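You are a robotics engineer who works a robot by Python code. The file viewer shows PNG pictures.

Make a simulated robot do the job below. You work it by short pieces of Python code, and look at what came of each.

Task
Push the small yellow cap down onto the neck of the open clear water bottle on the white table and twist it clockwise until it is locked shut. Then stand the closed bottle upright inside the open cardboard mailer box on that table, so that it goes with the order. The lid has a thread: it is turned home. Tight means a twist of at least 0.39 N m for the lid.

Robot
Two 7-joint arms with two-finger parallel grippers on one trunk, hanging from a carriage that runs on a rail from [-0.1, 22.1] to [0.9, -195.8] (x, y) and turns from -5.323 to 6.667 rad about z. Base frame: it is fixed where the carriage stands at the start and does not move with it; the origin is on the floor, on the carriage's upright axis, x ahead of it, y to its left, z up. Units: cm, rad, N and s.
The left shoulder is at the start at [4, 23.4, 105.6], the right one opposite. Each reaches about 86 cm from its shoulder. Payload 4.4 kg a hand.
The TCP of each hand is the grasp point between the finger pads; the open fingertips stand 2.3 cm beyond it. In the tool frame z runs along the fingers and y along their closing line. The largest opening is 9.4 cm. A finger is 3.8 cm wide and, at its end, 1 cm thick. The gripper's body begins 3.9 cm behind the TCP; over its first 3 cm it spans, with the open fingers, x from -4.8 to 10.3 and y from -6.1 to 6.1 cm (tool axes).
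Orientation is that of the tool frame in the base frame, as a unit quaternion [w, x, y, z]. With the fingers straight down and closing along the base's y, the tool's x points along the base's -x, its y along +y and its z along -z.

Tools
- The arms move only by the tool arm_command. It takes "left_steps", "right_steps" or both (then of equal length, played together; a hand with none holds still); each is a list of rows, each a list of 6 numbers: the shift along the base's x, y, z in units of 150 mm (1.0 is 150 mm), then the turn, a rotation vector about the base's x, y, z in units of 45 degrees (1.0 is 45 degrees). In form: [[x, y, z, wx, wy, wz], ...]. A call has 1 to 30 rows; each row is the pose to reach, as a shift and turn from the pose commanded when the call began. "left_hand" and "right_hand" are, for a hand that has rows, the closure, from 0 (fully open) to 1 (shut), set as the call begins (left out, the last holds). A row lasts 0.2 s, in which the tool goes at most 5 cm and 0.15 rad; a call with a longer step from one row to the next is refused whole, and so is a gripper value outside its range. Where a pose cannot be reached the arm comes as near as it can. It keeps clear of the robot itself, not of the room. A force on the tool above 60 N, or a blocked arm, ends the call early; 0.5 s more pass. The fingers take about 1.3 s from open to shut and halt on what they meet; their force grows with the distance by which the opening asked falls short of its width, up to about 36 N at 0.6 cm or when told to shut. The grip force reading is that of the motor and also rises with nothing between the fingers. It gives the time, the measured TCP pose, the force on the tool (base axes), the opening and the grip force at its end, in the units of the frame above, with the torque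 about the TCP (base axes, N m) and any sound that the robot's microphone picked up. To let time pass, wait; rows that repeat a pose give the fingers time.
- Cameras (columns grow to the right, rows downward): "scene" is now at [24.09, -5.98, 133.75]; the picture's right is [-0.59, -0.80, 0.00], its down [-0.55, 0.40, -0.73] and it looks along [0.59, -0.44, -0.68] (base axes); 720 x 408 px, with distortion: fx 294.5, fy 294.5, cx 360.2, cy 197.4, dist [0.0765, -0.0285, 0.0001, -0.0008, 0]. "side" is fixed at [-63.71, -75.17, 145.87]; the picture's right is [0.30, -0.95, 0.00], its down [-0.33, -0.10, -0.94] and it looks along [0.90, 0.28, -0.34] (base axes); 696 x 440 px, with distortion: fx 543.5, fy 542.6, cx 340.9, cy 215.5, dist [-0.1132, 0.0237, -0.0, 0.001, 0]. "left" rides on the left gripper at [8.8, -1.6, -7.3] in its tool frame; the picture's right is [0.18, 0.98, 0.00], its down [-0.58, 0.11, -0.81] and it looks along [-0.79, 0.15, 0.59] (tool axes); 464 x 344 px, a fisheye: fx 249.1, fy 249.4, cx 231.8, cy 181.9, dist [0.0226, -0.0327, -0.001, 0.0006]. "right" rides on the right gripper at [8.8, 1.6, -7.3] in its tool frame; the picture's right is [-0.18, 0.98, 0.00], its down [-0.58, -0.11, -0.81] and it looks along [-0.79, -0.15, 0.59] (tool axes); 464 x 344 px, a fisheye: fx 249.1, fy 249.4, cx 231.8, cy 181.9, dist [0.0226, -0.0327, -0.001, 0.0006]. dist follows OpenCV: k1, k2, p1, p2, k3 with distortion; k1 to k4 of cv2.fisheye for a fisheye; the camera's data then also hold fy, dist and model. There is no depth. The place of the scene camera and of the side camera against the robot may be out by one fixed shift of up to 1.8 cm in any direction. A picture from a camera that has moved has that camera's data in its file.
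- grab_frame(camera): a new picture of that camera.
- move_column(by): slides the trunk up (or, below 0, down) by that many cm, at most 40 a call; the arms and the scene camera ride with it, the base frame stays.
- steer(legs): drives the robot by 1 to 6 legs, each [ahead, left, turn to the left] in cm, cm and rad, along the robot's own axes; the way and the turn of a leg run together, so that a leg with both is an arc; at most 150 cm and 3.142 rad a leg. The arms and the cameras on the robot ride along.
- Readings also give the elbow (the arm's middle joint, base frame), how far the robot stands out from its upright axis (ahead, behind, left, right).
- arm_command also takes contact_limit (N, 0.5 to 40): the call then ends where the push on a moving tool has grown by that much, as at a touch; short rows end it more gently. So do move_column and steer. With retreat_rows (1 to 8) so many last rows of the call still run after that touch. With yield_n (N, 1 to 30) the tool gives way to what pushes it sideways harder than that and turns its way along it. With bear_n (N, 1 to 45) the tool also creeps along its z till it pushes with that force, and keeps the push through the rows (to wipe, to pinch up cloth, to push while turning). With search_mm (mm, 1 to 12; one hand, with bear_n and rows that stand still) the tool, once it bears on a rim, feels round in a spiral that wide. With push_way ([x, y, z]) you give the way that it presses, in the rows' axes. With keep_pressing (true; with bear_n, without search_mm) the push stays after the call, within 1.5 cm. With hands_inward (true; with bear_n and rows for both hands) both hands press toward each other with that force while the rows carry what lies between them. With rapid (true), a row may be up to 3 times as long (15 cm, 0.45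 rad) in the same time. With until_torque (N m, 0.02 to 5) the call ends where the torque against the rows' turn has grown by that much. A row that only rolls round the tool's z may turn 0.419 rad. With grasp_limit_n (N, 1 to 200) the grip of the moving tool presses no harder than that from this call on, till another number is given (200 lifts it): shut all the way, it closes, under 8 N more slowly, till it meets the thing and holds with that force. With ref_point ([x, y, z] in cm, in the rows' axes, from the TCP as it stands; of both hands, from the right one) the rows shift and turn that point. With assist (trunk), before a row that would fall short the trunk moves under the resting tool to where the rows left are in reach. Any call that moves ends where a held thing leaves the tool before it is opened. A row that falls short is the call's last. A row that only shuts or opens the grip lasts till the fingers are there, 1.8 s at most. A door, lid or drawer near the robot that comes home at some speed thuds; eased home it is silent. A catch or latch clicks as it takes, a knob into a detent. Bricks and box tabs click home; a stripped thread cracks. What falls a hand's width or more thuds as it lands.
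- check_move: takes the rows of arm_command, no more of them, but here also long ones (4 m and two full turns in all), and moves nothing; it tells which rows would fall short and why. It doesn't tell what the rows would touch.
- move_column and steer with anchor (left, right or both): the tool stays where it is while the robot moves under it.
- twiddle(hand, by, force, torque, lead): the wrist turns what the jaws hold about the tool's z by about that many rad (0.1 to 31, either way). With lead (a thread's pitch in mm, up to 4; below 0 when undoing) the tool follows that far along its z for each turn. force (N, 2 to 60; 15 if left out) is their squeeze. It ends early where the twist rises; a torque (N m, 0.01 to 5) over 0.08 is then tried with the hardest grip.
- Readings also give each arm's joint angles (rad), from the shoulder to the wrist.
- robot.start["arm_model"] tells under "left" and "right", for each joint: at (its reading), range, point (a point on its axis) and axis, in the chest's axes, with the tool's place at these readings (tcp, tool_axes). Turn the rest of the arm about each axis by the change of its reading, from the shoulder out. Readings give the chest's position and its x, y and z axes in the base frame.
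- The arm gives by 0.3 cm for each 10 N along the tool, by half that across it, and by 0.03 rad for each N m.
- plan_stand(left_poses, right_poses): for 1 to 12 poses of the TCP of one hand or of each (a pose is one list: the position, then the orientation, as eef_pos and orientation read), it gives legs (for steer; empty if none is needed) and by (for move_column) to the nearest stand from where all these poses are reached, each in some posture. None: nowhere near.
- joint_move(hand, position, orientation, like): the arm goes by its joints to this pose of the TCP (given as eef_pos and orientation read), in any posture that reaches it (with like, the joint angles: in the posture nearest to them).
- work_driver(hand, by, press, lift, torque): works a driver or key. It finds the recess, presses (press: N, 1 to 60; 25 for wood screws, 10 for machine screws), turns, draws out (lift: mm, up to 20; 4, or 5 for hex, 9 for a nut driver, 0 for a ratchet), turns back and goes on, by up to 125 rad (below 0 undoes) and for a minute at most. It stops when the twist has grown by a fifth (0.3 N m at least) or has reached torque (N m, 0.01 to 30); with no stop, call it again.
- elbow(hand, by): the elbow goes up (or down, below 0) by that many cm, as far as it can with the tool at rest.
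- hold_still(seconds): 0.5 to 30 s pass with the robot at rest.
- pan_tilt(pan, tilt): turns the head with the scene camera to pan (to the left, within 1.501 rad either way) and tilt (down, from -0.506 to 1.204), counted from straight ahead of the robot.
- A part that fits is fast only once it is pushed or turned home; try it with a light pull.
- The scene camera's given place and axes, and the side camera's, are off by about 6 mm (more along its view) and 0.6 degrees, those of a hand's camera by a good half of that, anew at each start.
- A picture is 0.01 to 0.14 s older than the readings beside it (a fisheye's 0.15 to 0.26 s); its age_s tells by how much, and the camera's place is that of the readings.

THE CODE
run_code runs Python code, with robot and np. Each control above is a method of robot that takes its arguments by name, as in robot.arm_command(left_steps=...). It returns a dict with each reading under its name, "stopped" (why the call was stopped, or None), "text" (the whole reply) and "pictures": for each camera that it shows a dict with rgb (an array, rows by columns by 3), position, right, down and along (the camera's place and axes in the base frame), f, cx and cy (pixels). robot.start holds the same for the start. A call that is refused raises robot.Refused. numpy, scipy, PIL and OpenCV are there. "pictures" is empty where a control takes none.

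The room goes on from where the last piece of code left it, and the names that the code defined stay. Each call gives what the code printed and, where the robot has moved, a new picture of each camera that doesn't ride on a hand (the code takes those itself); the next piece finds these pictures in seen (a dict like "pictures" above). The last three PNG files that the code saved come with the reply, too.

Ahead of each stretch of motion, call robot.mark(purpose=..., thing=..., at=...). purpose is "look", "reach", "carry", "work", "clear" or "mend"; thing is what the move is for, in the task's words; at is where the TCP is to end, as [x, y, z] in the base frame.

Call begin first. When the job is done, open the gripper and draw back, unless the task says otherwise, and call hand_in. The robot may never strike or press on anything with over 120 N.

Request:
begin()

```text
The code runs in /workdir/runs/start0.
clock: 0.0
left_eef_pos: [50.75, 41.17, 115.63]
left_orientation: [0.0, 0.001, 1.0, 0.0]
left_ft_force: [-0.3, 0.0, -0.2]
left_ft_torque: [-0.05, 0.02, 0.0]
left_finger_gap: 9.4
left_grasp_force: 0.0
left_joint angles: [1.915, -0.332, 1.316, 1.457, 1.267, 1.957, 1.913]
left_elbow: [38.02, 14.32, 118.77]
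right_eef_pos: [38.77, -34.35, 113.1]
right_orientation: [0.0, 0.0, 1.0, 0.0]
right_ft_force: [0.0, 0.2, 0.0]
right_ft_torque: [-0.01, 0.0, 0.0]
right_finger_gap: 9.42
right_grasp_force: 0.0
right_joint angles: [2.042, 1.15, -1.412, 1.993, -1.121, 2.011, -2.182]
right_elbow: [20.0, -56.32, 114.54]
trunk travel left (down, up): [-27.3, 49.7]
robot x, y, heading: [-0.0, -0.08, -0.003]
stands out: [55.7, 9.4, 47.2, 63.7]
chest position: [0.02, -0.21, 105.67]
chest axes: [[1.0, 0.0, 0.0], [0.0, 1.0, 0.0], [0.0, 0.0, 1.0]]
head pan, tilt: [-0.637, 0.745]
at 0 s; pictures: scene, side
```

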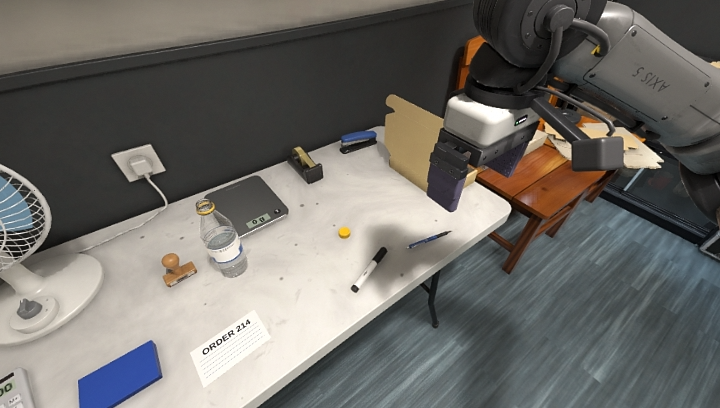

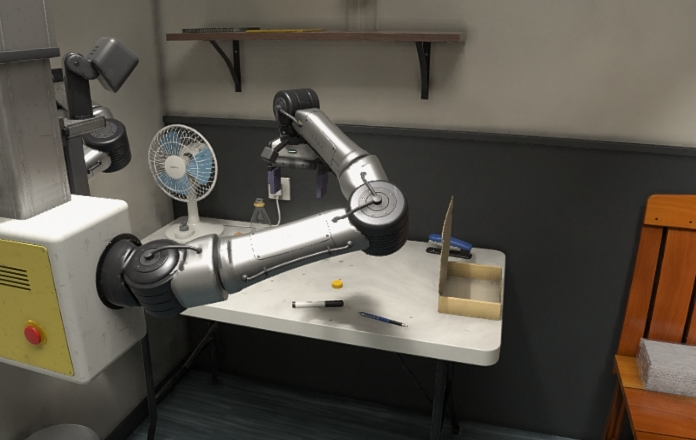

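```python
import cv2, json
from PIL import Image
print(robot.start.keys())
for k,v in robot.start['pictures'].items():
    print(k,{a:b for a,b in v.items() if a!='rgb'})
print(robot.start['arm_model'])
P={}
for c in ['scene','side','left','right']:
    r=robot.grab_frame(camera=c)
    P[c]=r['pictures'][c]
def save(p,name,box=None,s=2):
    im=Image.fromarray(np.asarray(p['rgb']).astype(np.uint8))
    if box: im=im.crop(box)
    im=im.resize((int(im.width*s),int(im.height*s)),Image.BICUBIC); im.save(name)
save(P['scene'],'a.png'); save(P['left'],'b.png'); save(P['right'],'c.png')
print({a:b for a,b in P['right'].items() if a!='rgb'})
```

```text
dict_keys(['stopped', 'text', 'clock', 'left_eef_pos', 'left_orientation', 'left_ft_force', 'left_ft_torque', 'left_finger_gap', 'left_grasp_force', 'left_joint angles', 'left_elbow', 'right_eef_pos', 'right_orientation', 'right_ft_force', 'right_ft_torque', 'right_finger_gap', 'right_grasp_force', 'right_joint angles', 'right_elbow', 'trunk travel left (down, up)', 'robot x, y, heading', 'stands out', 'chest position', 'chest axes', 'head pan, tilt', 'pictures', 'arm_model'])
scene {'position': array([ 24.09,  -5.98, 133.75]), 'right': array([-0.5942, -0.8043,  0.    ]), 'down': array([-0.5458,  0.4032, -0.7345]), 'along': array([ 0.5908, -0.4364, -0.6786]), 'f': 294.5, 'cx': 360.2, 'cy': 197.4, 'fy': 294.5, 'dist': array([ 0.0765, -0.0285,  0.0001, -0.0008,  0.    ]), 'model': 'radial', 'age_s': 0.03}
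right {'position': array([ 30.1 , -32.62, 120.37]), 'right': array([ 0.1822,  0.9833, -0.0018]), 'down': array([ 0.5808, -0.1062,  0.8071]), 'along': array([ 0.7935, -0.1481, -0.5904]), 'f': 249.1, 'cx': 231.8, 'cy': 181.9, 'fy': 249.4, 'dist': array([ 0.0226, -0.0327, -0.001 ,  0.0006]), 'model': 'fisheye', 'age_s': 0.196}
left {'position': array([ 42.09,  39.55, 122.81]), 'right': array([-1.819e-01,  9.833e-01,  8.000e-04]), 'down': array([0.5807, 0.1068, 0.8071]), 'along': array([ 0.7934,  0.1474, -0.5905]), 'f': 249.1, 'cx': 231.8, 'cy': 181.9, 'fy': 249.4, 'dist': array([ 0.0226, -0.0327, -0.001 ,  0.0006]), 'model': 'fisheye', 'age_s': 0.208}
side {'position': array([-63.71, -75.17, 145.87]), 'right': array([ 0.2966, -0.955 ,  0.    ]), 'down': array([-0.325 , -0.1009, -0.9403]), 'along': array([ 0.898 ,  0.2789, -0.3403]), 'f': 543.5, 'cx': 340.9, 'cy': 215.5, 'fy': 542.6, 'dist': array([-0.1132,  0.0237, -0.    ,  0.001 ,  0.    ]), 'model': 'radial', 'age_s': 0.023}
{'left': {'at': [1.9148, -0.33249, 1.31598, 1.45787, 1.26641, 1.95739, 1.91306], 'range': [[-1.15192, 2.96706], [-0.40143, 2.56563], [-2.56563, 2.56563], [0.03491, 2.51327], [-2.86234, 2.86234], [-2.00713, 2.00713], [-3.00197, 3.00197]], 'point': [[4.0, 16.14, 0.0], [4.0, 23.44, 0.0], [14.0, 19.77, 3.58], [37.99, 14.07, 13.02], [43.92, 21.82, 17.82], [50.81, 41.12, 26.18], [50.82, 41.13, 20.68]], 'axis': [[0.0, -1.0, 0.0], [-0.3373, 0.0, 0.9414], [-0.8899, 0.3264, -0.3188], [-0.4038, -0.2383, 0.8833], [-0.3113, -0.8721, -0.3776], [-0.9417, 0.3364, -0.0005], [-0.0007, -0.0004, 1.0]], 'slides': [False, False, False, False, False, False, False], 'tcp': [50.82, 41.13, 9.98], 'tool_axes': [[-1.0, 0.0008, -0.0007], [0.0008, 1.0, 0.0004], [0.0007, 0.0004, -1.0]]}, 'right': {'at': [2.04169, 1.15104, -1.41284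, 1.99386, -1.12068, 2.00992, -2.18149], 'range': [[-1.15192, 2.96706], [-0.40143, 2.56563], [-2.56563, 2.56563], [0.03491, 2.51327], [-2.86234, 2.86234], [-2.00713, 2.00713], [-3.00197, 3.00197]], 'point': [[4.0, -16.14, 0.0], [4.0, -23.43, 0.0], [8.08, -33.69, 2.08], [19.89, -56.37, 8.64], [27.27, -50.73, 14.3], [38.75, -34.31, 23.71], [38.75, -34.32, 18.21]], 'axis': [[0.0, -1.0, 0.0], [0.4536, 0.0, -0.8912], [0.3632, -0.9132, 0.1849], [-0.576, -0.0641, 0.8149], [0.5186, 0.7419, 0.425], [-0.8195, 0.5731, -0.0003], [0.0001, -0.0004, -1.0]], 'slides': [False, False, False, False, False, False, False], 'tcp': [38.75, -34.32, 7.51], 'tool_axes': [[-1.0, -0.0005, -0.0001], [-0.0005, 1.0, -0.0004], [0.0001, -0.0004, -1.0]]}}
{'position': array([ 30.1 , -32.62, 120.37]), 'right': array([ 0.1822,  0.9833, -0.0018]), 'down': array([ 0.5808, -0.1062,  0.8071]), 'along': array([ 0.7935, -0.1481, -0.5904]), 'f': 249.1, 'cx': 231.8, 'cy': 181.9, 'fy': 249.4, 'dist': array([ 0.0226, -0.0327, -0.001 ,  0.0006]), 'model': 'fisheye', 'age_s': 0.196}
at 0 s; pictures: a.png, b.png, c.png
```

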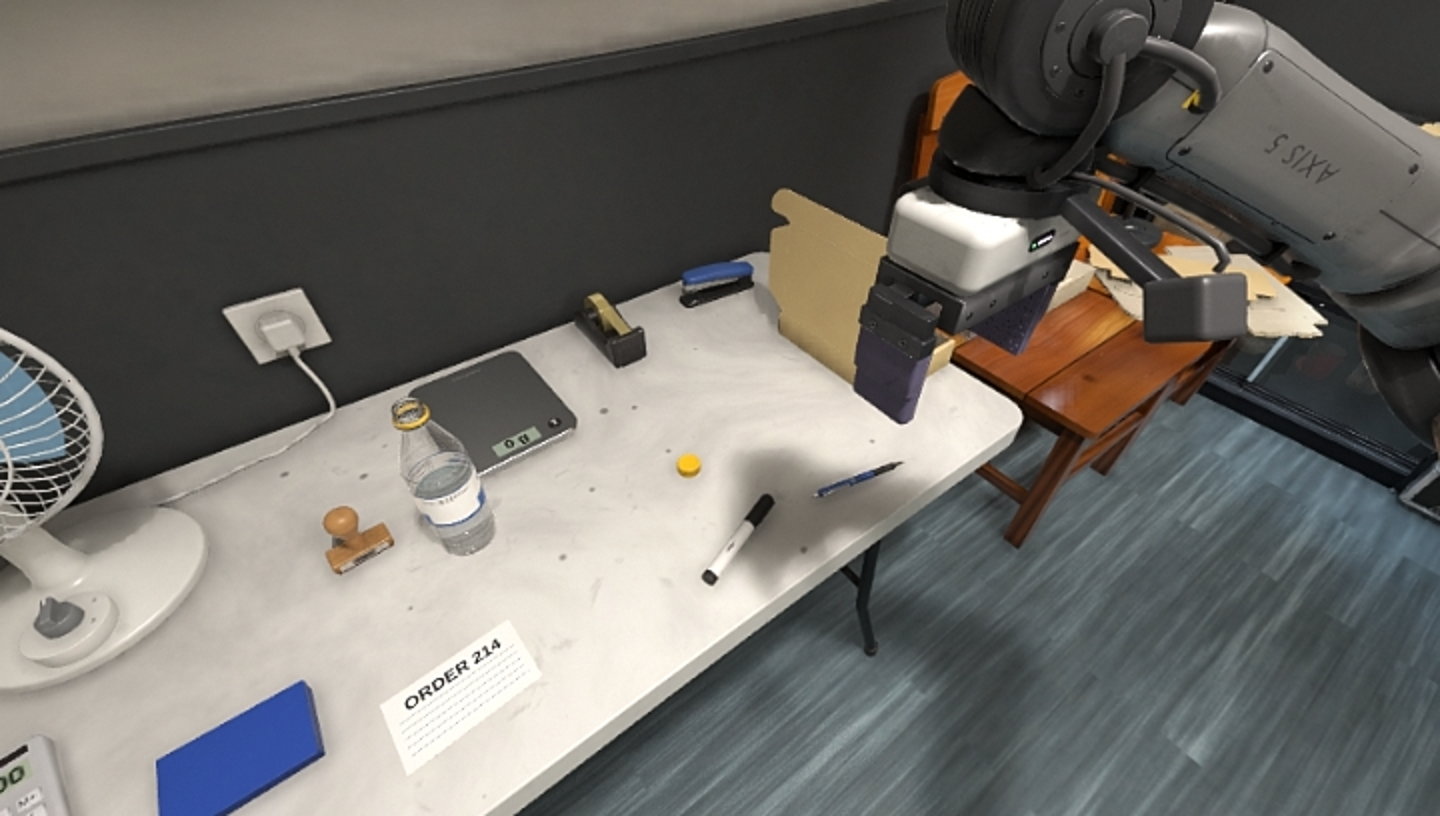

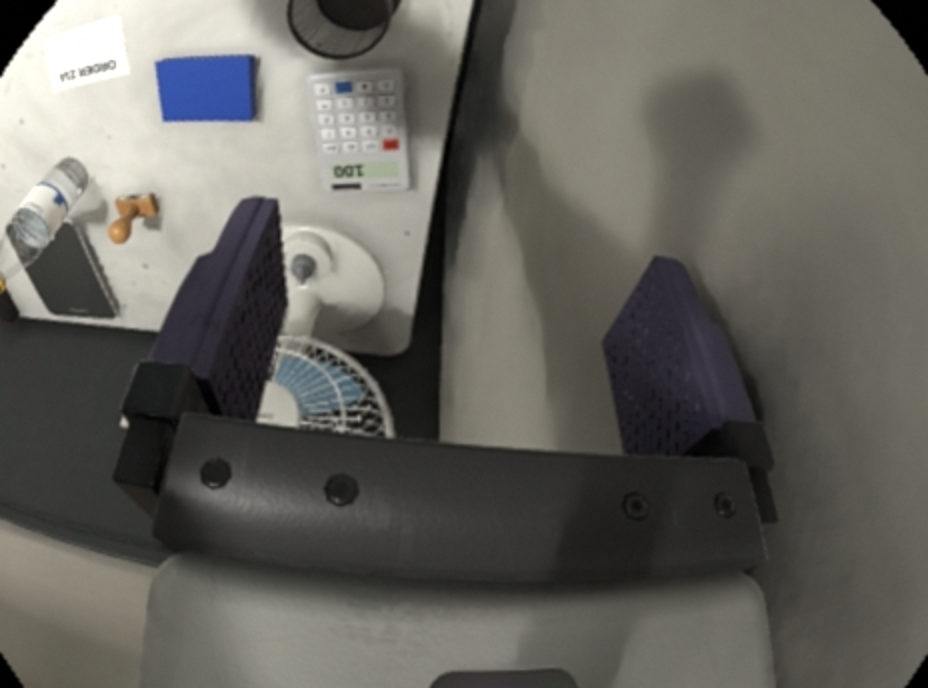

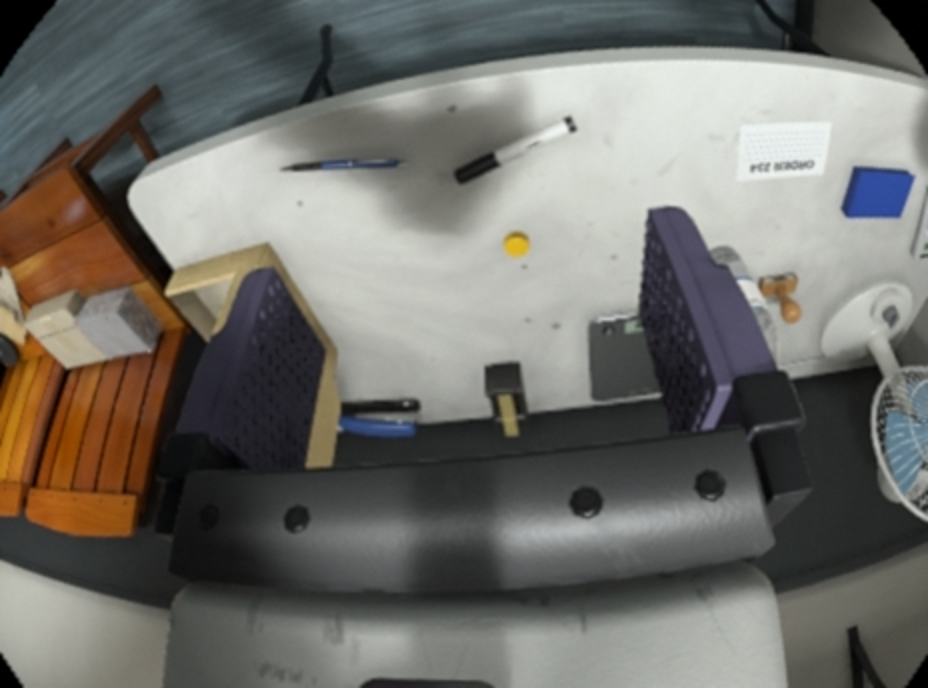

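```python
def K(p): return np.array([[p['f'],0,p['cx']],[0,p['fy'],p['cy']],[0,0,1.]])
def Rc(p): return np.stack([p['right'],p['down'],p['along']],1)
def ray(p,u,v):
    pt=np.array([[[u,v]]],float)
    if p['model']=='fisheye': n=cv2.fisheye.undistortPoints(pt,K(p),np.array(p['dist'],float))
    else: n=cv2.undistortPointsIter(pt,K(p),np.array(p['dist'],float),None,None,(3,100,1e-9))
    d=Rc(p)@np.array([*n[0,0],1.]); return np.array(p['position'],float),d/np.linalg.norm(d)
def proj(p,X):
    X=np.atleast_2d(np.array(X,float)); c=(X-p['position'])@np.linalg.inv(Rc(p)).T
    if p['model']=='fisheye': o,_=cv2.fisheye.projectPoints(c.reshape(-1,1,3),np.zeros(3),np.zeros(3),K(p),np.array(p['dist'],float))
    else: o,_=cv2.projectPoints(c.reshape(-1,1,3),np.zeros(3),np.zeros(3),K(p),np.array(p['dist'],float))
    return o.reshape(-1,2)
def onz(p,u,v,z):
    o,d=ray(p,u,v); return o+d*(z-o[2])/d[2]
def tri(*obs):
    A=np.zeros((3,3));b=np.zeros(3);rs=[]
    for p,u,v in obs:
        o,d=ray(p,u,v);M=np.eye(3)-np.outer(d,d);A+=M;b+=M@o;rs.append((o,M))
    X=np.linalg.solve(A,b); return X.round(2),[round(float(np.linalg.norm(M@(X-o))),2) for o,M in rs]
from PIL import ImageDraw
def crop(p,name,box,s=6,grid=10,pts=None):
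    im=Image.fromarray(np.asarray(p['rgb']).astype(np.uint8)).crop(box)
    im=im.resize((int(im.width*s),int(im.height*s)),Image.BICUBIC); d=ImageDraw.Draw(im)
    for x in range(-(-box[0]//grid)*grid,box[2],grid):
        X=(x-box[0]+.5)*s; d.line([(X,0),(X,6)],fill='red'); d.text((X+2,6),str(x),fill='red')
    for y in range(-(-box[1]//grid)*grid,box[3],grid):
        Y=(y-box[1]+.5)*s; d.line([(0,Y),(6,Y)],fill='red'); d.text((8,Y-4),str(y),fill='red')
    if pts is not None:
        for u,v in pts:
            X=(u-box[0]+.5)*s;Y=(v-box[1]+.5)*s; d.ellipse([X-1.5,Y-1.5,X+1.5,Y+1.5],fill='red')
    im.save(name)
crop(P['scene'],'a.png',(150,180,370,300),5)
crop(P['side'],'b.png',(230,180,520,370),4)
crop(P['right'],'c.png',(200,40,440,220),4)
print('cap',tri((P['scene'],344.5,231.5),(P['side'],337.5,282),(P['right'],258,122.5)))
```

```text
cap (array([ 67.75, -33.18,  75.51]), [0.94, 0.36, 0.61])
at 0 s; pictures: a.png, b.png, c.png
```

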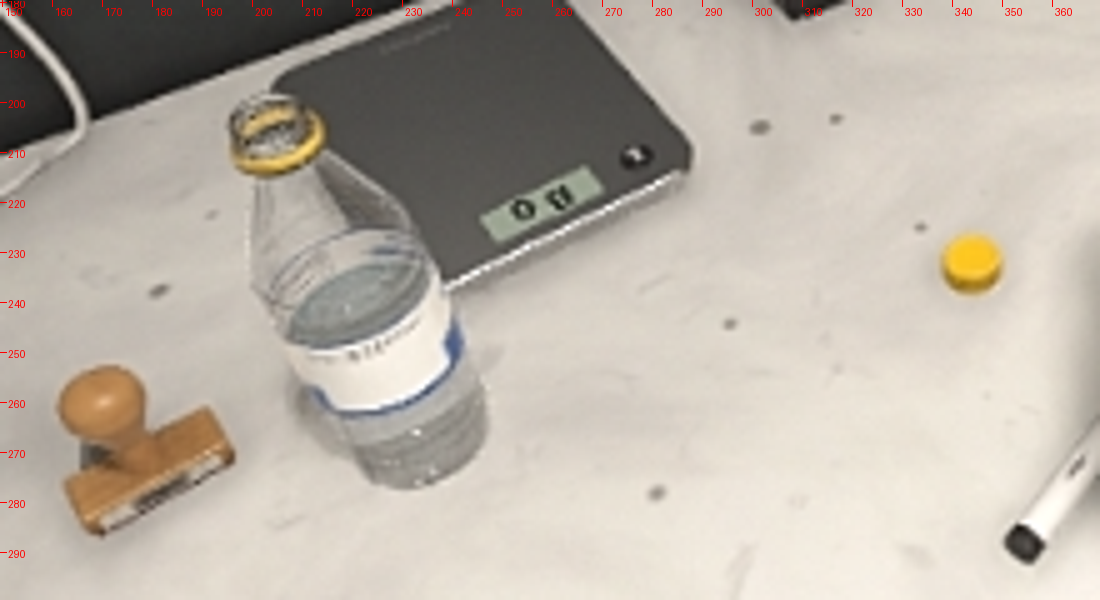

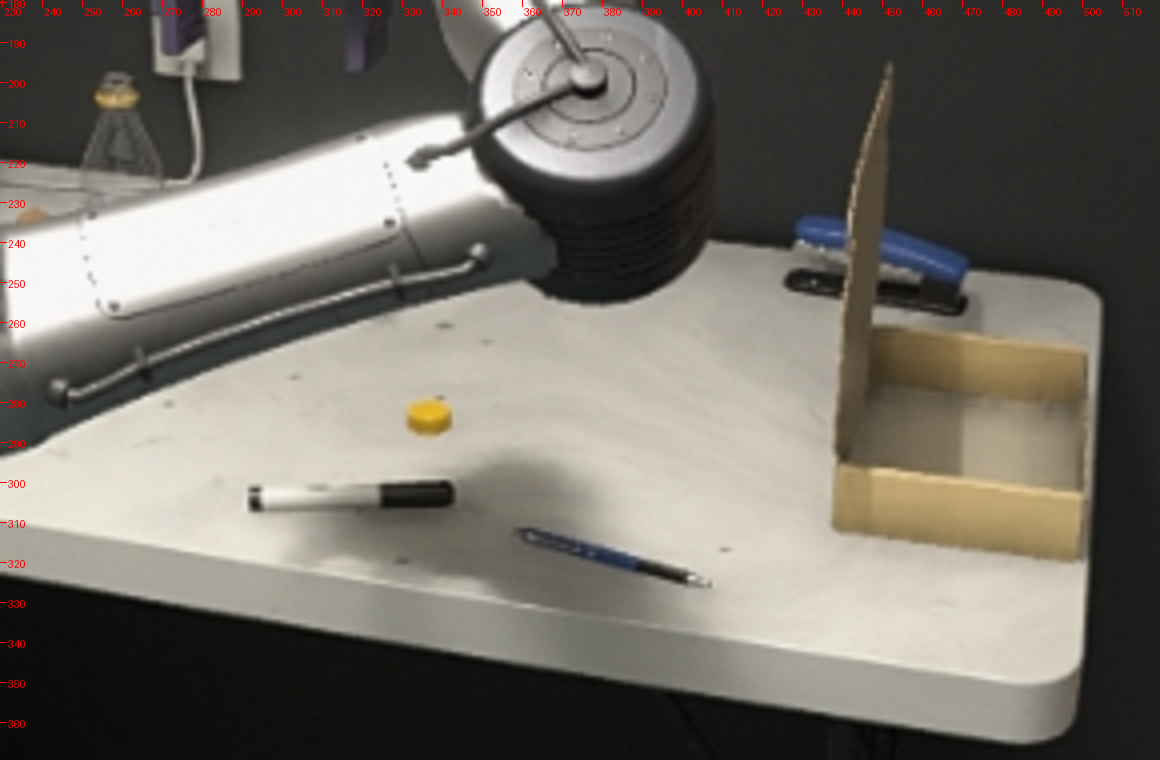

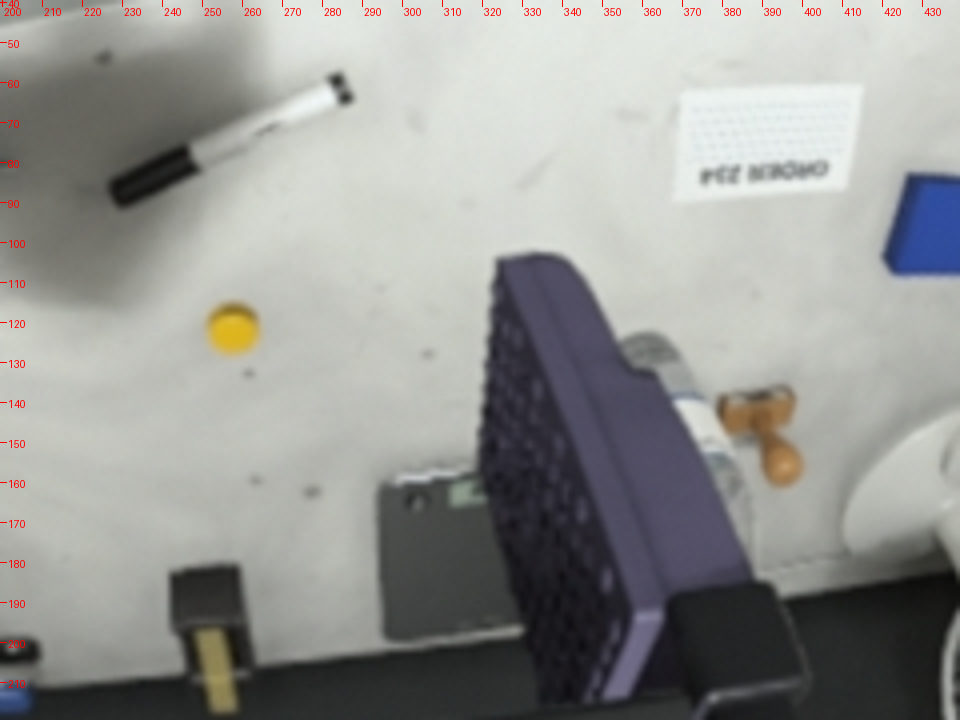

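```python
S,D,R_,L_=P['scene'],P['side'],P['right'],P['left']
print('spot1',tri((S,301.5,204.8),(D,340.5,260.8),(R_,277.5,162.3)))
print('spot2',tri((S,316.7,203.2),(D,351.2,265),(R_,263.4,159.5)))
print('spot3',tri((S,295.5,244.2),(D,303,273.7),(R_,306.4,128)))
print('spot4',tri((S,402,274.5),(D,330.2,319.6),(R_,225.3,53.7)))
print('spot5',tri((S,436,220.3),(D,410.8,316.7),(R_,150,101.3)))
print('captop',tri((S,344,230.8),(D,336.7,282.3),(R_,257.8,122.3)))
print('ring',tri((S,205.2,207.8),(D,258.7,203.5)))
print('mouth',tri((S,203,203.2),(D,258.7,198.7)))
# order card corners
print('card',tri((S,255,309.7),(R_,368,89.5),(L_,26,46)), tri((S,189.5,351.5),(R_,411,86.3),(L_,65,37)))
print('card R-L',tri((R_,368,89.5),(L_,26,46)), tri((R_,411,86.3),(L_,65,37)))
for z in (74,75):
  print(z,'box',[onz(D,u,v,z).round(1) for u,v in [(437.7,311),(499,319.5),(448,275),(500,280)]], onz(S,389.5,166,z).round(1), onz(R_,134,121.5,z).round(1))
  print('base',onz(S,234,267,z))
  print('edges',[onz(S,u,v,z).round(1) for u,v in [(241,407),(400,293),(510,212),(380,126),(100,232)]])
crop(P['left'],'a.png',(0,0,160,180),5)
crop(P['scene'],'b.png',(370,80,530,240),5)
crop(P['right'],'c.png',(50,80,210,240),5)
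```

```text
spot1 (array([ 84.01, -29.19,  74.58]), [0.75, 0.21, 0.63])
spot2 (array([ 82.18, -33.13,  74.48]), [0.82, 0.23, 0.62])
spot3 (array([ 72.32, -21.21,  74.34]), [0.74, 0.27, 0.69])
spot4 (array([ 49.86, -37.15,  74.23]), [0.89, 0.24, 0.83])
spot5 (array([ 57.14, -56.26,  74.35]), [1.01, 0.18, 0.84])
captop (array([ 67.8 , -33.12,  75.49]), [0.75, 0.24, 0.64])
ring (array([73.85, -6.66, 94.38]), [0.48, 0.48])
mouth (array([73.67, -6.74, 95.85]), [0.6, 0.6])
card (array([62.03, -6.56, 74.08]), [0.7, 0.43, 0.29]) (array([61.4 ,  6.14, 73.87]), [0.45, 0.29, 0.19])
card R-L (array([62.29, -6.78, 74.22]), [0.07, 0.07]) (array([61.56,  5.93, 73.9 ]), [0.04, 0.04])
74 box [array([ 63. , -62.4,  74. ]), array([ 63. , -78.2,  74. ]), array([ 85.4, -62.4,  74. ]), array([ 86.4, -77.7,  74. ])] [ 82.8 -61.6  74. ] [ 62.9 -63.6  74. ]
base [74.34014044 -6.25551055 74.        ]
edges [array([46.7,  1.8, 74. ]), array([ 46., -33.,  74.]), array([ 46.4, -74.5,  74. ]), array([105.5, -76. ,  74. ]), array([105.1,  16.8,  74. ])]
75 box [array([ 61.2, -62.6,  75. ]), array([ 61.3, -78.2,  75. ]), array([ 83.3, -62.6,  75. ]), array([ 84.3, -77.6,  75. ])] [ 81.8 -60.7  75. ] [ 62.2 -63.   75. ]
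base [73.49913391 -6.2508995  75.        ]
edges [array([46.3,  1.7, 75. ]), array([ 45.6, -32.6,  75. ]), array([ 46. , -73.4,  75. ]), array([104.1, -74.8,  75. ]), array([103.8,  16.4,  75. ])]
at 0 s; pictures: a.png, b.png, c.png
```

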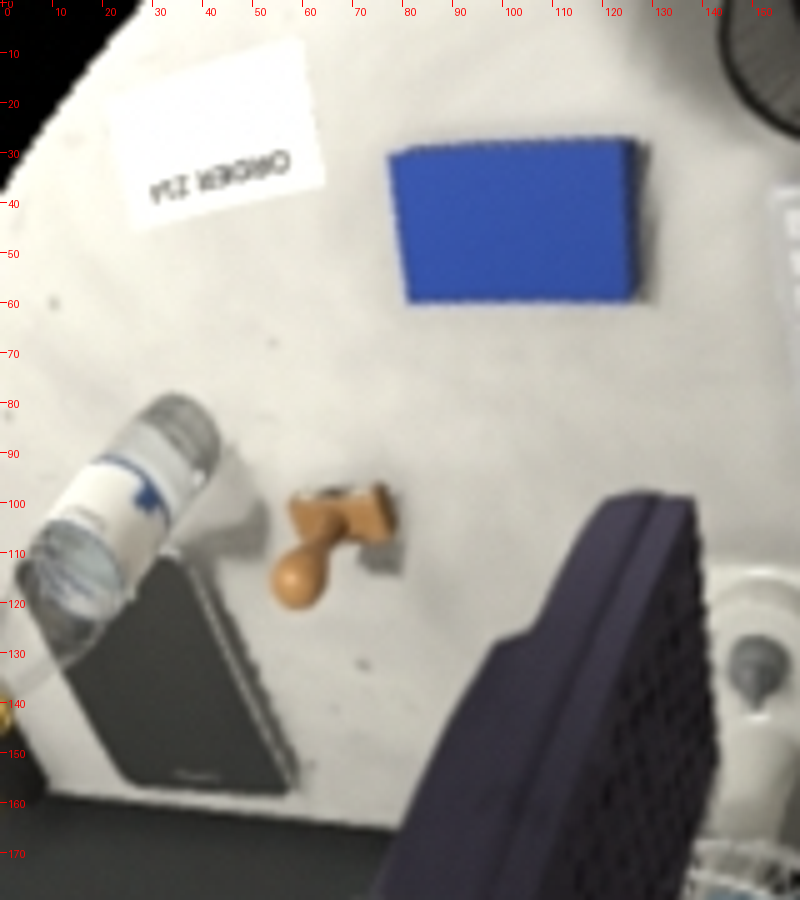

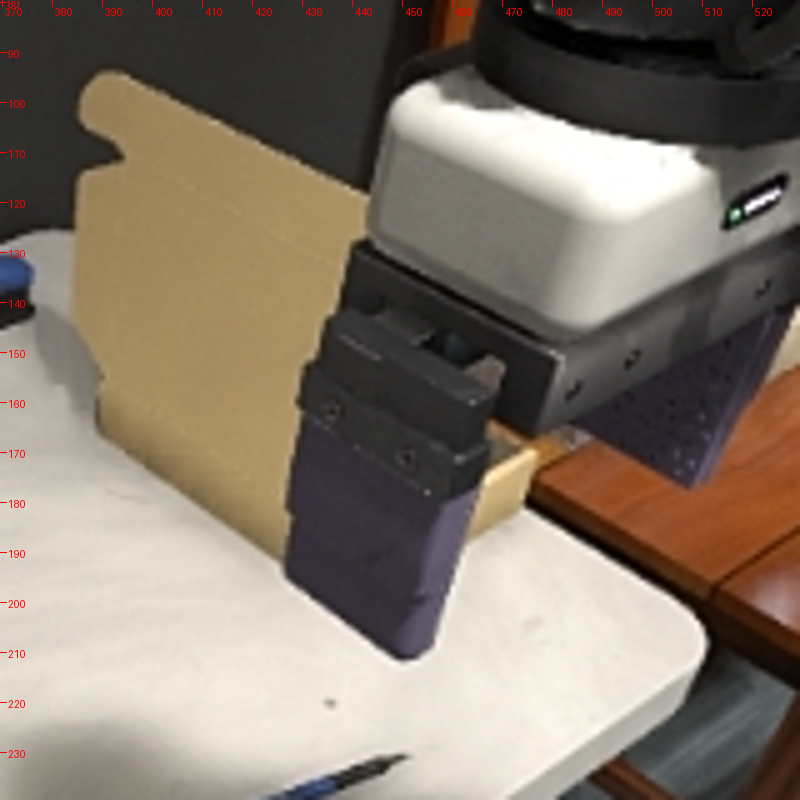

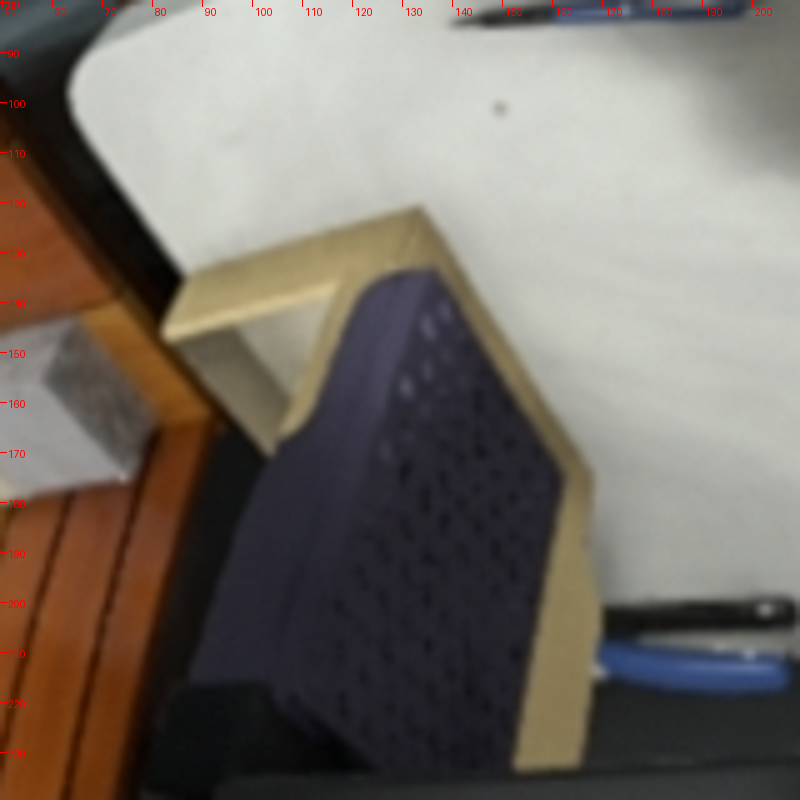

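```python
from scipy.spatial.transform import Rotation as Rot, Slerp
from scipy.optimize import least_squares
AM=robot.start['arm_model']
def fk(h,q):
    m=AM[h]; R=np.eye(3); t=np.zeros(3); pts=[]
    for i in range(7):
        p=np.array(m['point'][i]); a=np.array(m['axis'][i]); a=a/np.linalg.norm(a)
        pts.append(R@p+t)
        Ri=Rot.from_rotvec(a*(q[i]-m['at'][i])).as_matrix()
        t=t+R@(p-Ri@p); R=R@Ri
    return R@np.array(m['tcp'])+t, R@np.array(m['tool_axes']).T, np.array(pts)
def q2R(q): return Rot.from_quat([q[1],q[2],q[3],q[0]])
def R2q(R):
    x=R.as_quat(); return [float(x[3]),float(x[0]),float(x[1]),float(x[2])]
def down(yaw): return Rot.from_euler('z',yaw)*q2R([0,0,1,0])
def horiz(yaw,pitch=0,up=True):
    z=np.array([np.cos(yaw)*np.cos(pitch),np.sin(yaw)*np.cos(pitch),-np.sin(pitch)])
    y=np.array([-np.sin(yaw),np.cos(yaw),0])*(-1 if up else 1)
    return Rot.from_matrix(np.stack([np.cross(y,z),y,z],1))
print('table left edge',[onz(L_,u,v,74.2).round(1) for u,v in [(237,2),(220,80),(206,170)]])
print('cup',onz(L_,178,2,74.2).round(1),'fanbase',onz(L_,160,142,75).round(1), onz(S,103,270,75), 'stamp',tri((S,170,260.5),(L_,59.3,115.7),(R_,395,155.5)))
print('scale',[onz(S,u,v,76).round(1) for u,v in [(288,211),(257,175),(204,196)]],onz(L_,34,110,76))
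print('lid top',tri((S,391,94),(D,451.7,195)))
for up,pitch,z in [(True,0,83),(True,0.3,83),(False,0.5,85)]:
  for yaw in (-0.2,-0.45):
    try:
        r=robot.plan_stand(left_poses=[[74,-6.7,z]+R2q(horiz(yaw,pitch,up))],right_poses=[[74,-6.7,100]+R2q(down(0)),[74,-6.7,95]+R2q(down(0)),[67.8,-33.3,76.5]+R2q(down(0))])
        print(up,pitch,yaw,r['text'] if r else r)
    except Exception as e: print(e)
```

```text
table left edge [array([52.6, 42.5, 74.2]), array([70.6, 42.2, 74.2]), array([102.7,  42.6,  74.2])]
cup [54.  31.7 74.2] fanbase [91.7 28.7 75. ] [90.20996994 16.90356966 75.        ] stamp (array([79.72,  3.57, 80.1 ]), [0.64, 0.25, 0.41])
scale [array([ 81.7, -24. ,  76. ]), array([101.7, -23.4,  76. ]), array([101.3,  -7.7,  76. ])] [81.67242391 -9.03247515 76.        ]
lid top (array([ 84.78, -61.67,  98.69]), [0.59, 0.59])
True 0 -0.2 legs: None
by: None
True 0 -0.45 legs: None
by: None
True 0.3 -0.2 legs: None
by: None
True 0.3 -0.45 legs: None
by: None
False 0.5 -0.2 legs: None
by: None
False 0.5 -0.45 legs: None
by: None
at 0 s; pictures: scene, side
```

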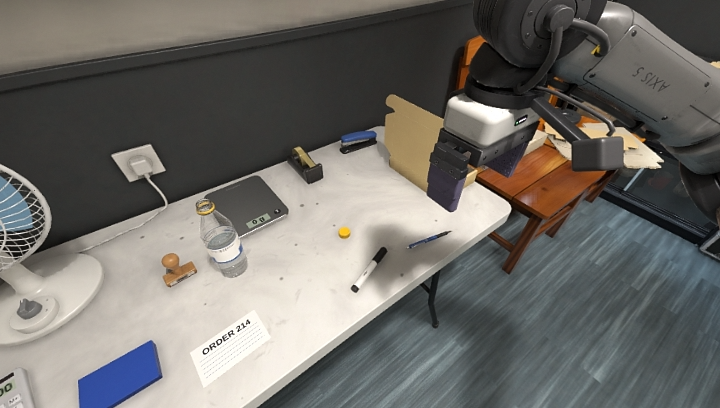

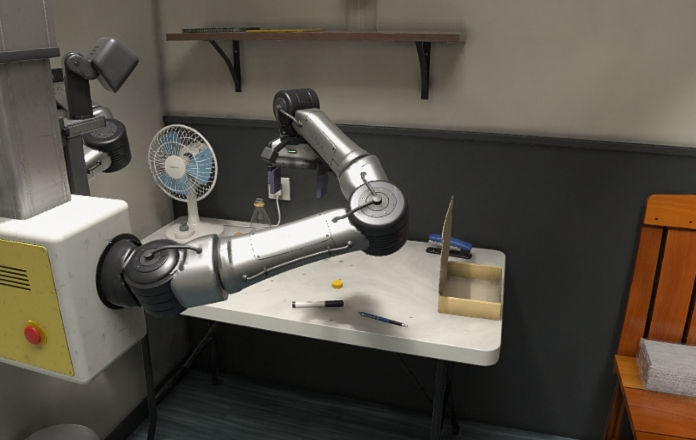

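```python
def ik(h,pos,R,q0,chest=(0.02,-0.21,105.67),th=0.,w=0.02):
    Rz=Rot.from_euler('z',th); p=Rz.inv().apply(np.array(pos,float)-np.array(chest)); Rt=(Rz.inv()*R).as_matrix()
    rg=np.array(AM[h]['range']); q0=np.clip(np.array(q0,float),rg[:,0]+1e-3,rg[:,1]-1e-3)
    def f(q):
        t,Rm,_=fk(h,q); return np.r_[t-p,30*Rot.from_matrix(Rm@Rt.T).as_rotvec(),w*(q-q0)]
    s=least_squares(f,q0,bounds=(rg[:,0],rg[:,1])); pts=Rz.apply(fk(h,s.x)[2])+chest
    return s.x,np.linalg.norm(s.fun[:6]),pts
rng=np.random.default_rng(0)
def sols(h,pos,R,n=25,**k):
    rg=np.array(AM[h]['range']); out=[]
    for i in range(n):
        q0=AM[h]['at'] if i==0 else rng.uniform(rg[:,0],rg[:,1])
        q,e,pts=ik(h,pos,R,q0,**k)
        if e<0.1: out.append((np.abs(q-AM[h]['at']).max(),q,pts[3]))
    out.sort(key=lambda a:a[0]); return out
np.set_printoptions(precision=2,suppress=True,linewidth=160)
for up,pitch,z in [(True,0.15,83),(True,0.4,83),(False,0.5,85)]:
    for yaw in (-0.3,-0.7):
        o=sols('left',[74,-6.7,z],horiz(yaw,pitch,up))
        print(up,pitch,yaw,len(o), robot.plan_stand(left_poses=[[74,-6.7,z]+R2q(horiz(yaw,pitch,up))])['text'].replace('\n',' '))
        for a in o[:4]: print('   ',a[1],a[2])
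for pos in ([67.8,-33.3,76.5],[60,-15,100],[64,-15,100],[68,-10,100],[70,-70.5,96],[68,-70.5,96],[72,-70.5,96],[74,-6.7,96]):
    q,e,pts=ik('right',pos,down(0),AM['right']['at']); print(pos,q,round(e,2),pts[3],robot.plan_stand(right_poses=[pos+R2q(down(0))])['text'].replace('\n',' '))
```

```text
True 0.15 -0.3 9 legs: [[0.0, 0.0, -0.262]] by: -10.0
    [ 0.71 -0.29 -0.33  1.07  2.81  0.42  0.33] [29.37 11.63 80.46]
    [ 0.69 -0.35 -0.22  1.07  2.86  0.4   0.15] [28.56  9.78 80.58]
    [ 0.69 -0.35 -0.22  1.07  2.86  0.4   0.15] [28.56  9.78 80.58]
    [ 1.25  0.08 -1.64  1.07  2.86  0.71  1.75] [39.63 23.3  93.64]
True 0.15 -0.7 14 legs: [[0.0, 0.0, -0.262]] by: -10.0
    [ 0.91  0.04 -0.84  1.02  0.79 -0.27  3.  ] [34.88 22.22 84.24]
    [ 0.75 -0.25 -0.2   1.02  0.79 -0.54  2.32] [30.84 13.43 81.23]
    [ 0.74 -0.4   0.1   1.02  0.69 -0.66  2.1 ] [29.64  8.88 82.21]
    [ 0.74 -0.4   0.1   1.02  0.69 -0.66  2.1 ] [29.64  8.88 82.21]
True 0.4 -0.3 9 legs: [[0.0, 0.0, -0.262]] by: -10.0
    [ 1.47  0.05 -1.93  1.07  0.27 -0.67 -1.48] [ 41.26  22.15 100.7 ]
    [ 1.1   0.05 -1.2   1.07  0.09 -0.75 -2.12] [37.93 22.06 89.5 ]
    [ 1.66 -0.08 -2.36  1.07 -2.8   0.59  2.09] [ 41.25  18.18 106.86]
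    [ 1.05  0.03 -1.11  1.07  0.07 -0.76 -2.2 ] [37.3  21.47 88.3 ]
True 0.4 -0.7 17 legs: [[0.0, 0.0, -0.262]] by: -10.0
    [ 0.84 -0.16 -0.41  1.03  0.57 -0.72  2.77] [33.33 16.18 83.22]
    [ 0.8  -0.4   0.07  1.03  0.35 -0.85  2.41] [30.91  8.8  83.73]
    [ 0.8  -0.4   0.07  1.03  0.35 -0.85  2.41] [30.91  8.8  83.73]
    [ 1.51  0.11 -2.01  1.03  0.14 -0.18 -1.45] [ 41.4   24.4  101.91]
False 0.5 -0.3 11 legs: [[0.0, 0.0, -0.262]] by: -10.0
    [ 0.8  -0.4  -0.14  1.08 -0.21 -0.87  0.03] [30.79  8.17 84.01]
    [ 0.8  -0.4  -0.14  1.08 -0.21 -0.87  0.03] [30.79  8.17 84.01]
    [ 1.02 -0.03 -0.92  1.08  0.15 -0.88  0.68] [36.88 19.63 87.78]
    [ 0.87 -0.2  -0.52  1.08 -0.03 -0.9   0.35] [33.7  14.36 84.38]
False 0.5 -0.7 13 legs: [[0.03, -7.0, 0.0], [0.0, 0.0, -0.262]] by: 0.0
    [ 1.01  0.01 -0.8   1.04  0.7  -0.73 -0.02] [36.9  21.27 87.57]
    [ 0.99 -0.01 -0.74  1.04  0.67 -0.76 -0.06] [36.53 20.57 87.  ]
    [ 0.85 -0.4   0.05  1.04  0.25 -0.97 -0.62] [31.97  8.73 85.14]
    [ 1.5   0.13 -1.87  1.04  0.95 -0.27  0.8 ] [ 41.39  25.04 102.09]
[67.8, -33.3, 76.5] [ 1.42  0.56 -1.69  0.9  -1.55  1.33 -2.8 ] 0.0 [ 36.93 -40.96 100.27] legs: [[0.0, 0.0, 0.524]] by: 0.0
[60, -15, 100] [ 1.76  0.5  -1.58  1.4  -1.42  1.68 -2.23] 0.0 [ 37.84 -38.7  112.11] legs: [] by: 10.0
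[64, -15, 100] [ 1.76  0.41 -1.59  1.19 -1.43  1.68 -2.35] 0.0 [ 39.01 -35.7  112.16] legs: [[0.0, 0.0, 0.262]] by: 0.0
[68, -10, 100] [ 1.75  0.19 -1.62  0.86 -1.43  1.68 -2.47] 0.0 [ 40.79 -27.7  112.29] legs: [[0.0, 0.0, 0.524]] by: 0.0
[70, -70.5, 96] [ 1.78  0.94 -1.84  0.83 -1.57  1.4  -3.  ] 15.3 [ 28.3  -52.02 109.85] legs: [[0.18, -37.03, 0.0], [0.0, 0.0, 0.524]] by: 0.0
[68, -70.5, 96] [ 1.79  0.97 -1.84  0.87 -1.57  1.43 -3.  ] 14.36 [ 27.31 -52.83 109.91] legs: [[0.18, -37.0, 0.0], [0.0, 0.0, 0.524]] by: 0.0
[72, -70.5, 96] [ 1.77  0.9  -1.84  0.79 -1.57  1.38 -3.  ] 16.28 [ 29.22 -51.21 109.78] legs: [[0.22, -45.18, 0.0], [0.0, 0.0, 0.524]] by: 0.0
[74, -6.7, 96] [ 1.66 -0.15 -1.56  0.18 -1.56  1.63 -2.81] 1.78 [ 40.39 -14.84 109.08] legs: [[0.0, 0.0, 1.047]] by: 0.0
at 0 s; pictures: scene, side
```

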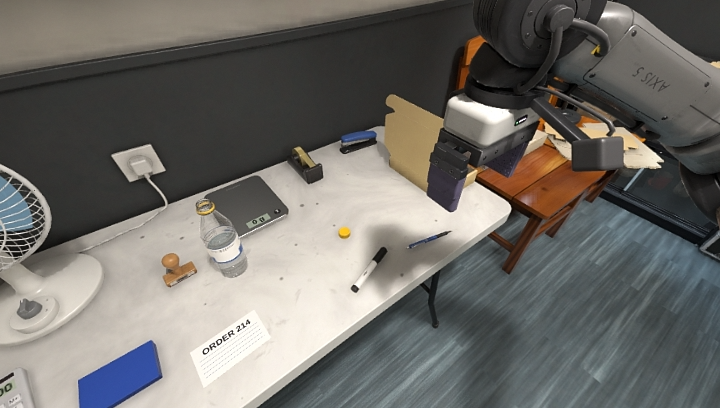

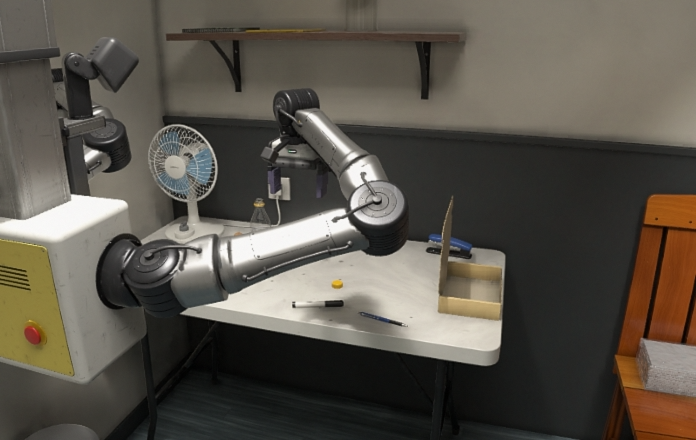

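```python
def circ(c,r,n=40): 
    a=np.linspace(0,2*np.pi,n,endpoint=False); return np.array(c,float)+r*np.c_[np.cos(a),np.sin(a),0*a]
bx=np.array([74.15,-6.3])
pts=np.vstack([circ([*bx,z],r) for z,r in [(74.2,3.1),(81,3.2),(86,3.2),(88.5,3.2),(94,1.6),(95.5,1.3)]])
crop(S,'a.png',(180,185,270,290),9,pts=proj(S,pts))
cmd={h:[np.array(robot.start[h+'_eef_pos'],float),q2R(robot.start[h+'_orientation'])] for h in ('left','right')}
from scipy.interpolate import PchipInterpolator, CubicSpline
def path(h,wps,Rend,n,ease=True):
    p0,R0=cmd[h]; W=np.vstack([p0]+[np.array(w,float) for w in wps])
    t=np.arange(1,n+1)/n; s=(t*t*(3-2*t)) if ease else t
    d=np.r_[0,np.cumsum(np.linalg.norm(np.diff(W,axis=0),axis=1)+1e-6)]; d/=d[-1]
    pos=PchipInterpolator(d,W)(s)
    rv=((Rend if Rend is not None else R0)*R0.inv()).as_rotvec()
    return [[*map(float,(p-p0)/15),*map(float,rv*si/(np.pi/4))] for p,si in zip(pos,s)]
def sync(r):
    for h in cmd: cmd[h]=[np.array(r[h+'_eef_pos'],float),q2R(r[h+'_orientation'])]
def show(r):
    print('stopped',r['stopped'],'t',r['clock'])
    for h in cmd: print(h,r[h+'_eef_pos'],r[h+'_orientation'],'F',r[h+'_ft_force'],'T',r[h+'_ft_torque'],'gap',r[h+'_finger_gap'],'g',r[h+'_grasp_force'],'q',r[h+'_joint angles'],'el',r[h+'_elbow'])
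RL=horiz(-0.6,0.35,False); zL=RL.apply([0,0,1]); B=np.array([74,-6.7,85.])
pre=B-10*zL
lr=path('left',[pre-9*zL+[0,3,5],pre],RL,20)
rr=path('right',[[63,-33.5,95],[67.8,-33.5,84]],down(0),20)
print(pre,np.abs(np.diff(np.array(lr),axis=0)).max(0))
print(robot.check_move(left_steps=lr,right_steps=rr)['text'])
lr2=lr+[path('left',[B],RL,1)[0],path('left',[[63,-13,85]],RL,1)[0],path('left',[[63,-13,85]],RL,1)[0],path('left',[[63,-13,85]],RL,1)[0]]
rr2=rr+[path('right',[[67.8,-33.5,76.7]],down(0),1)[0],path('right',[[65,-30,101]],down(0),1)[0],path('right',[[63,-13,101]],down(0.4),1)[0],path('right',[[63,-13,97]],down(0.4),1)[0]]
print(robot.check_move(left_steps=lr2,right_steps=rr2)['text'])
crop(D,'b.png',(245,80,365,215),7)
```

```text
[66.25 -1.4  88.43] [0.1  0.22 0.14 0.03 0.11 0.05]
left hand would fall short: row 6, 7, 8, 9, 10, 11, 12, 13, 14, 15, 16, 17, 18, 19, 20 (row 6: the arm would meet the robot's body; short by 2.8 cm and 0.07 rad; another posture of the arm reaches the last pose; with assist the robot looks for a place from which the rows are in reach)
left hand would fall short: row 6, 7, 8, 9, 10, 11, 12, 13, 14, 15, 16, 17, 18, 19, 20, 21, 22, 23, 24 (row 6: the arm would meet the robot's body; short by 2.8 cm and 0.07 rad; another posture of the arm reaches the last pose; with assist the robot looks for a place from which the rows are in reach)
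at 0 s; pictures: scene, side, a.png, b.png
```

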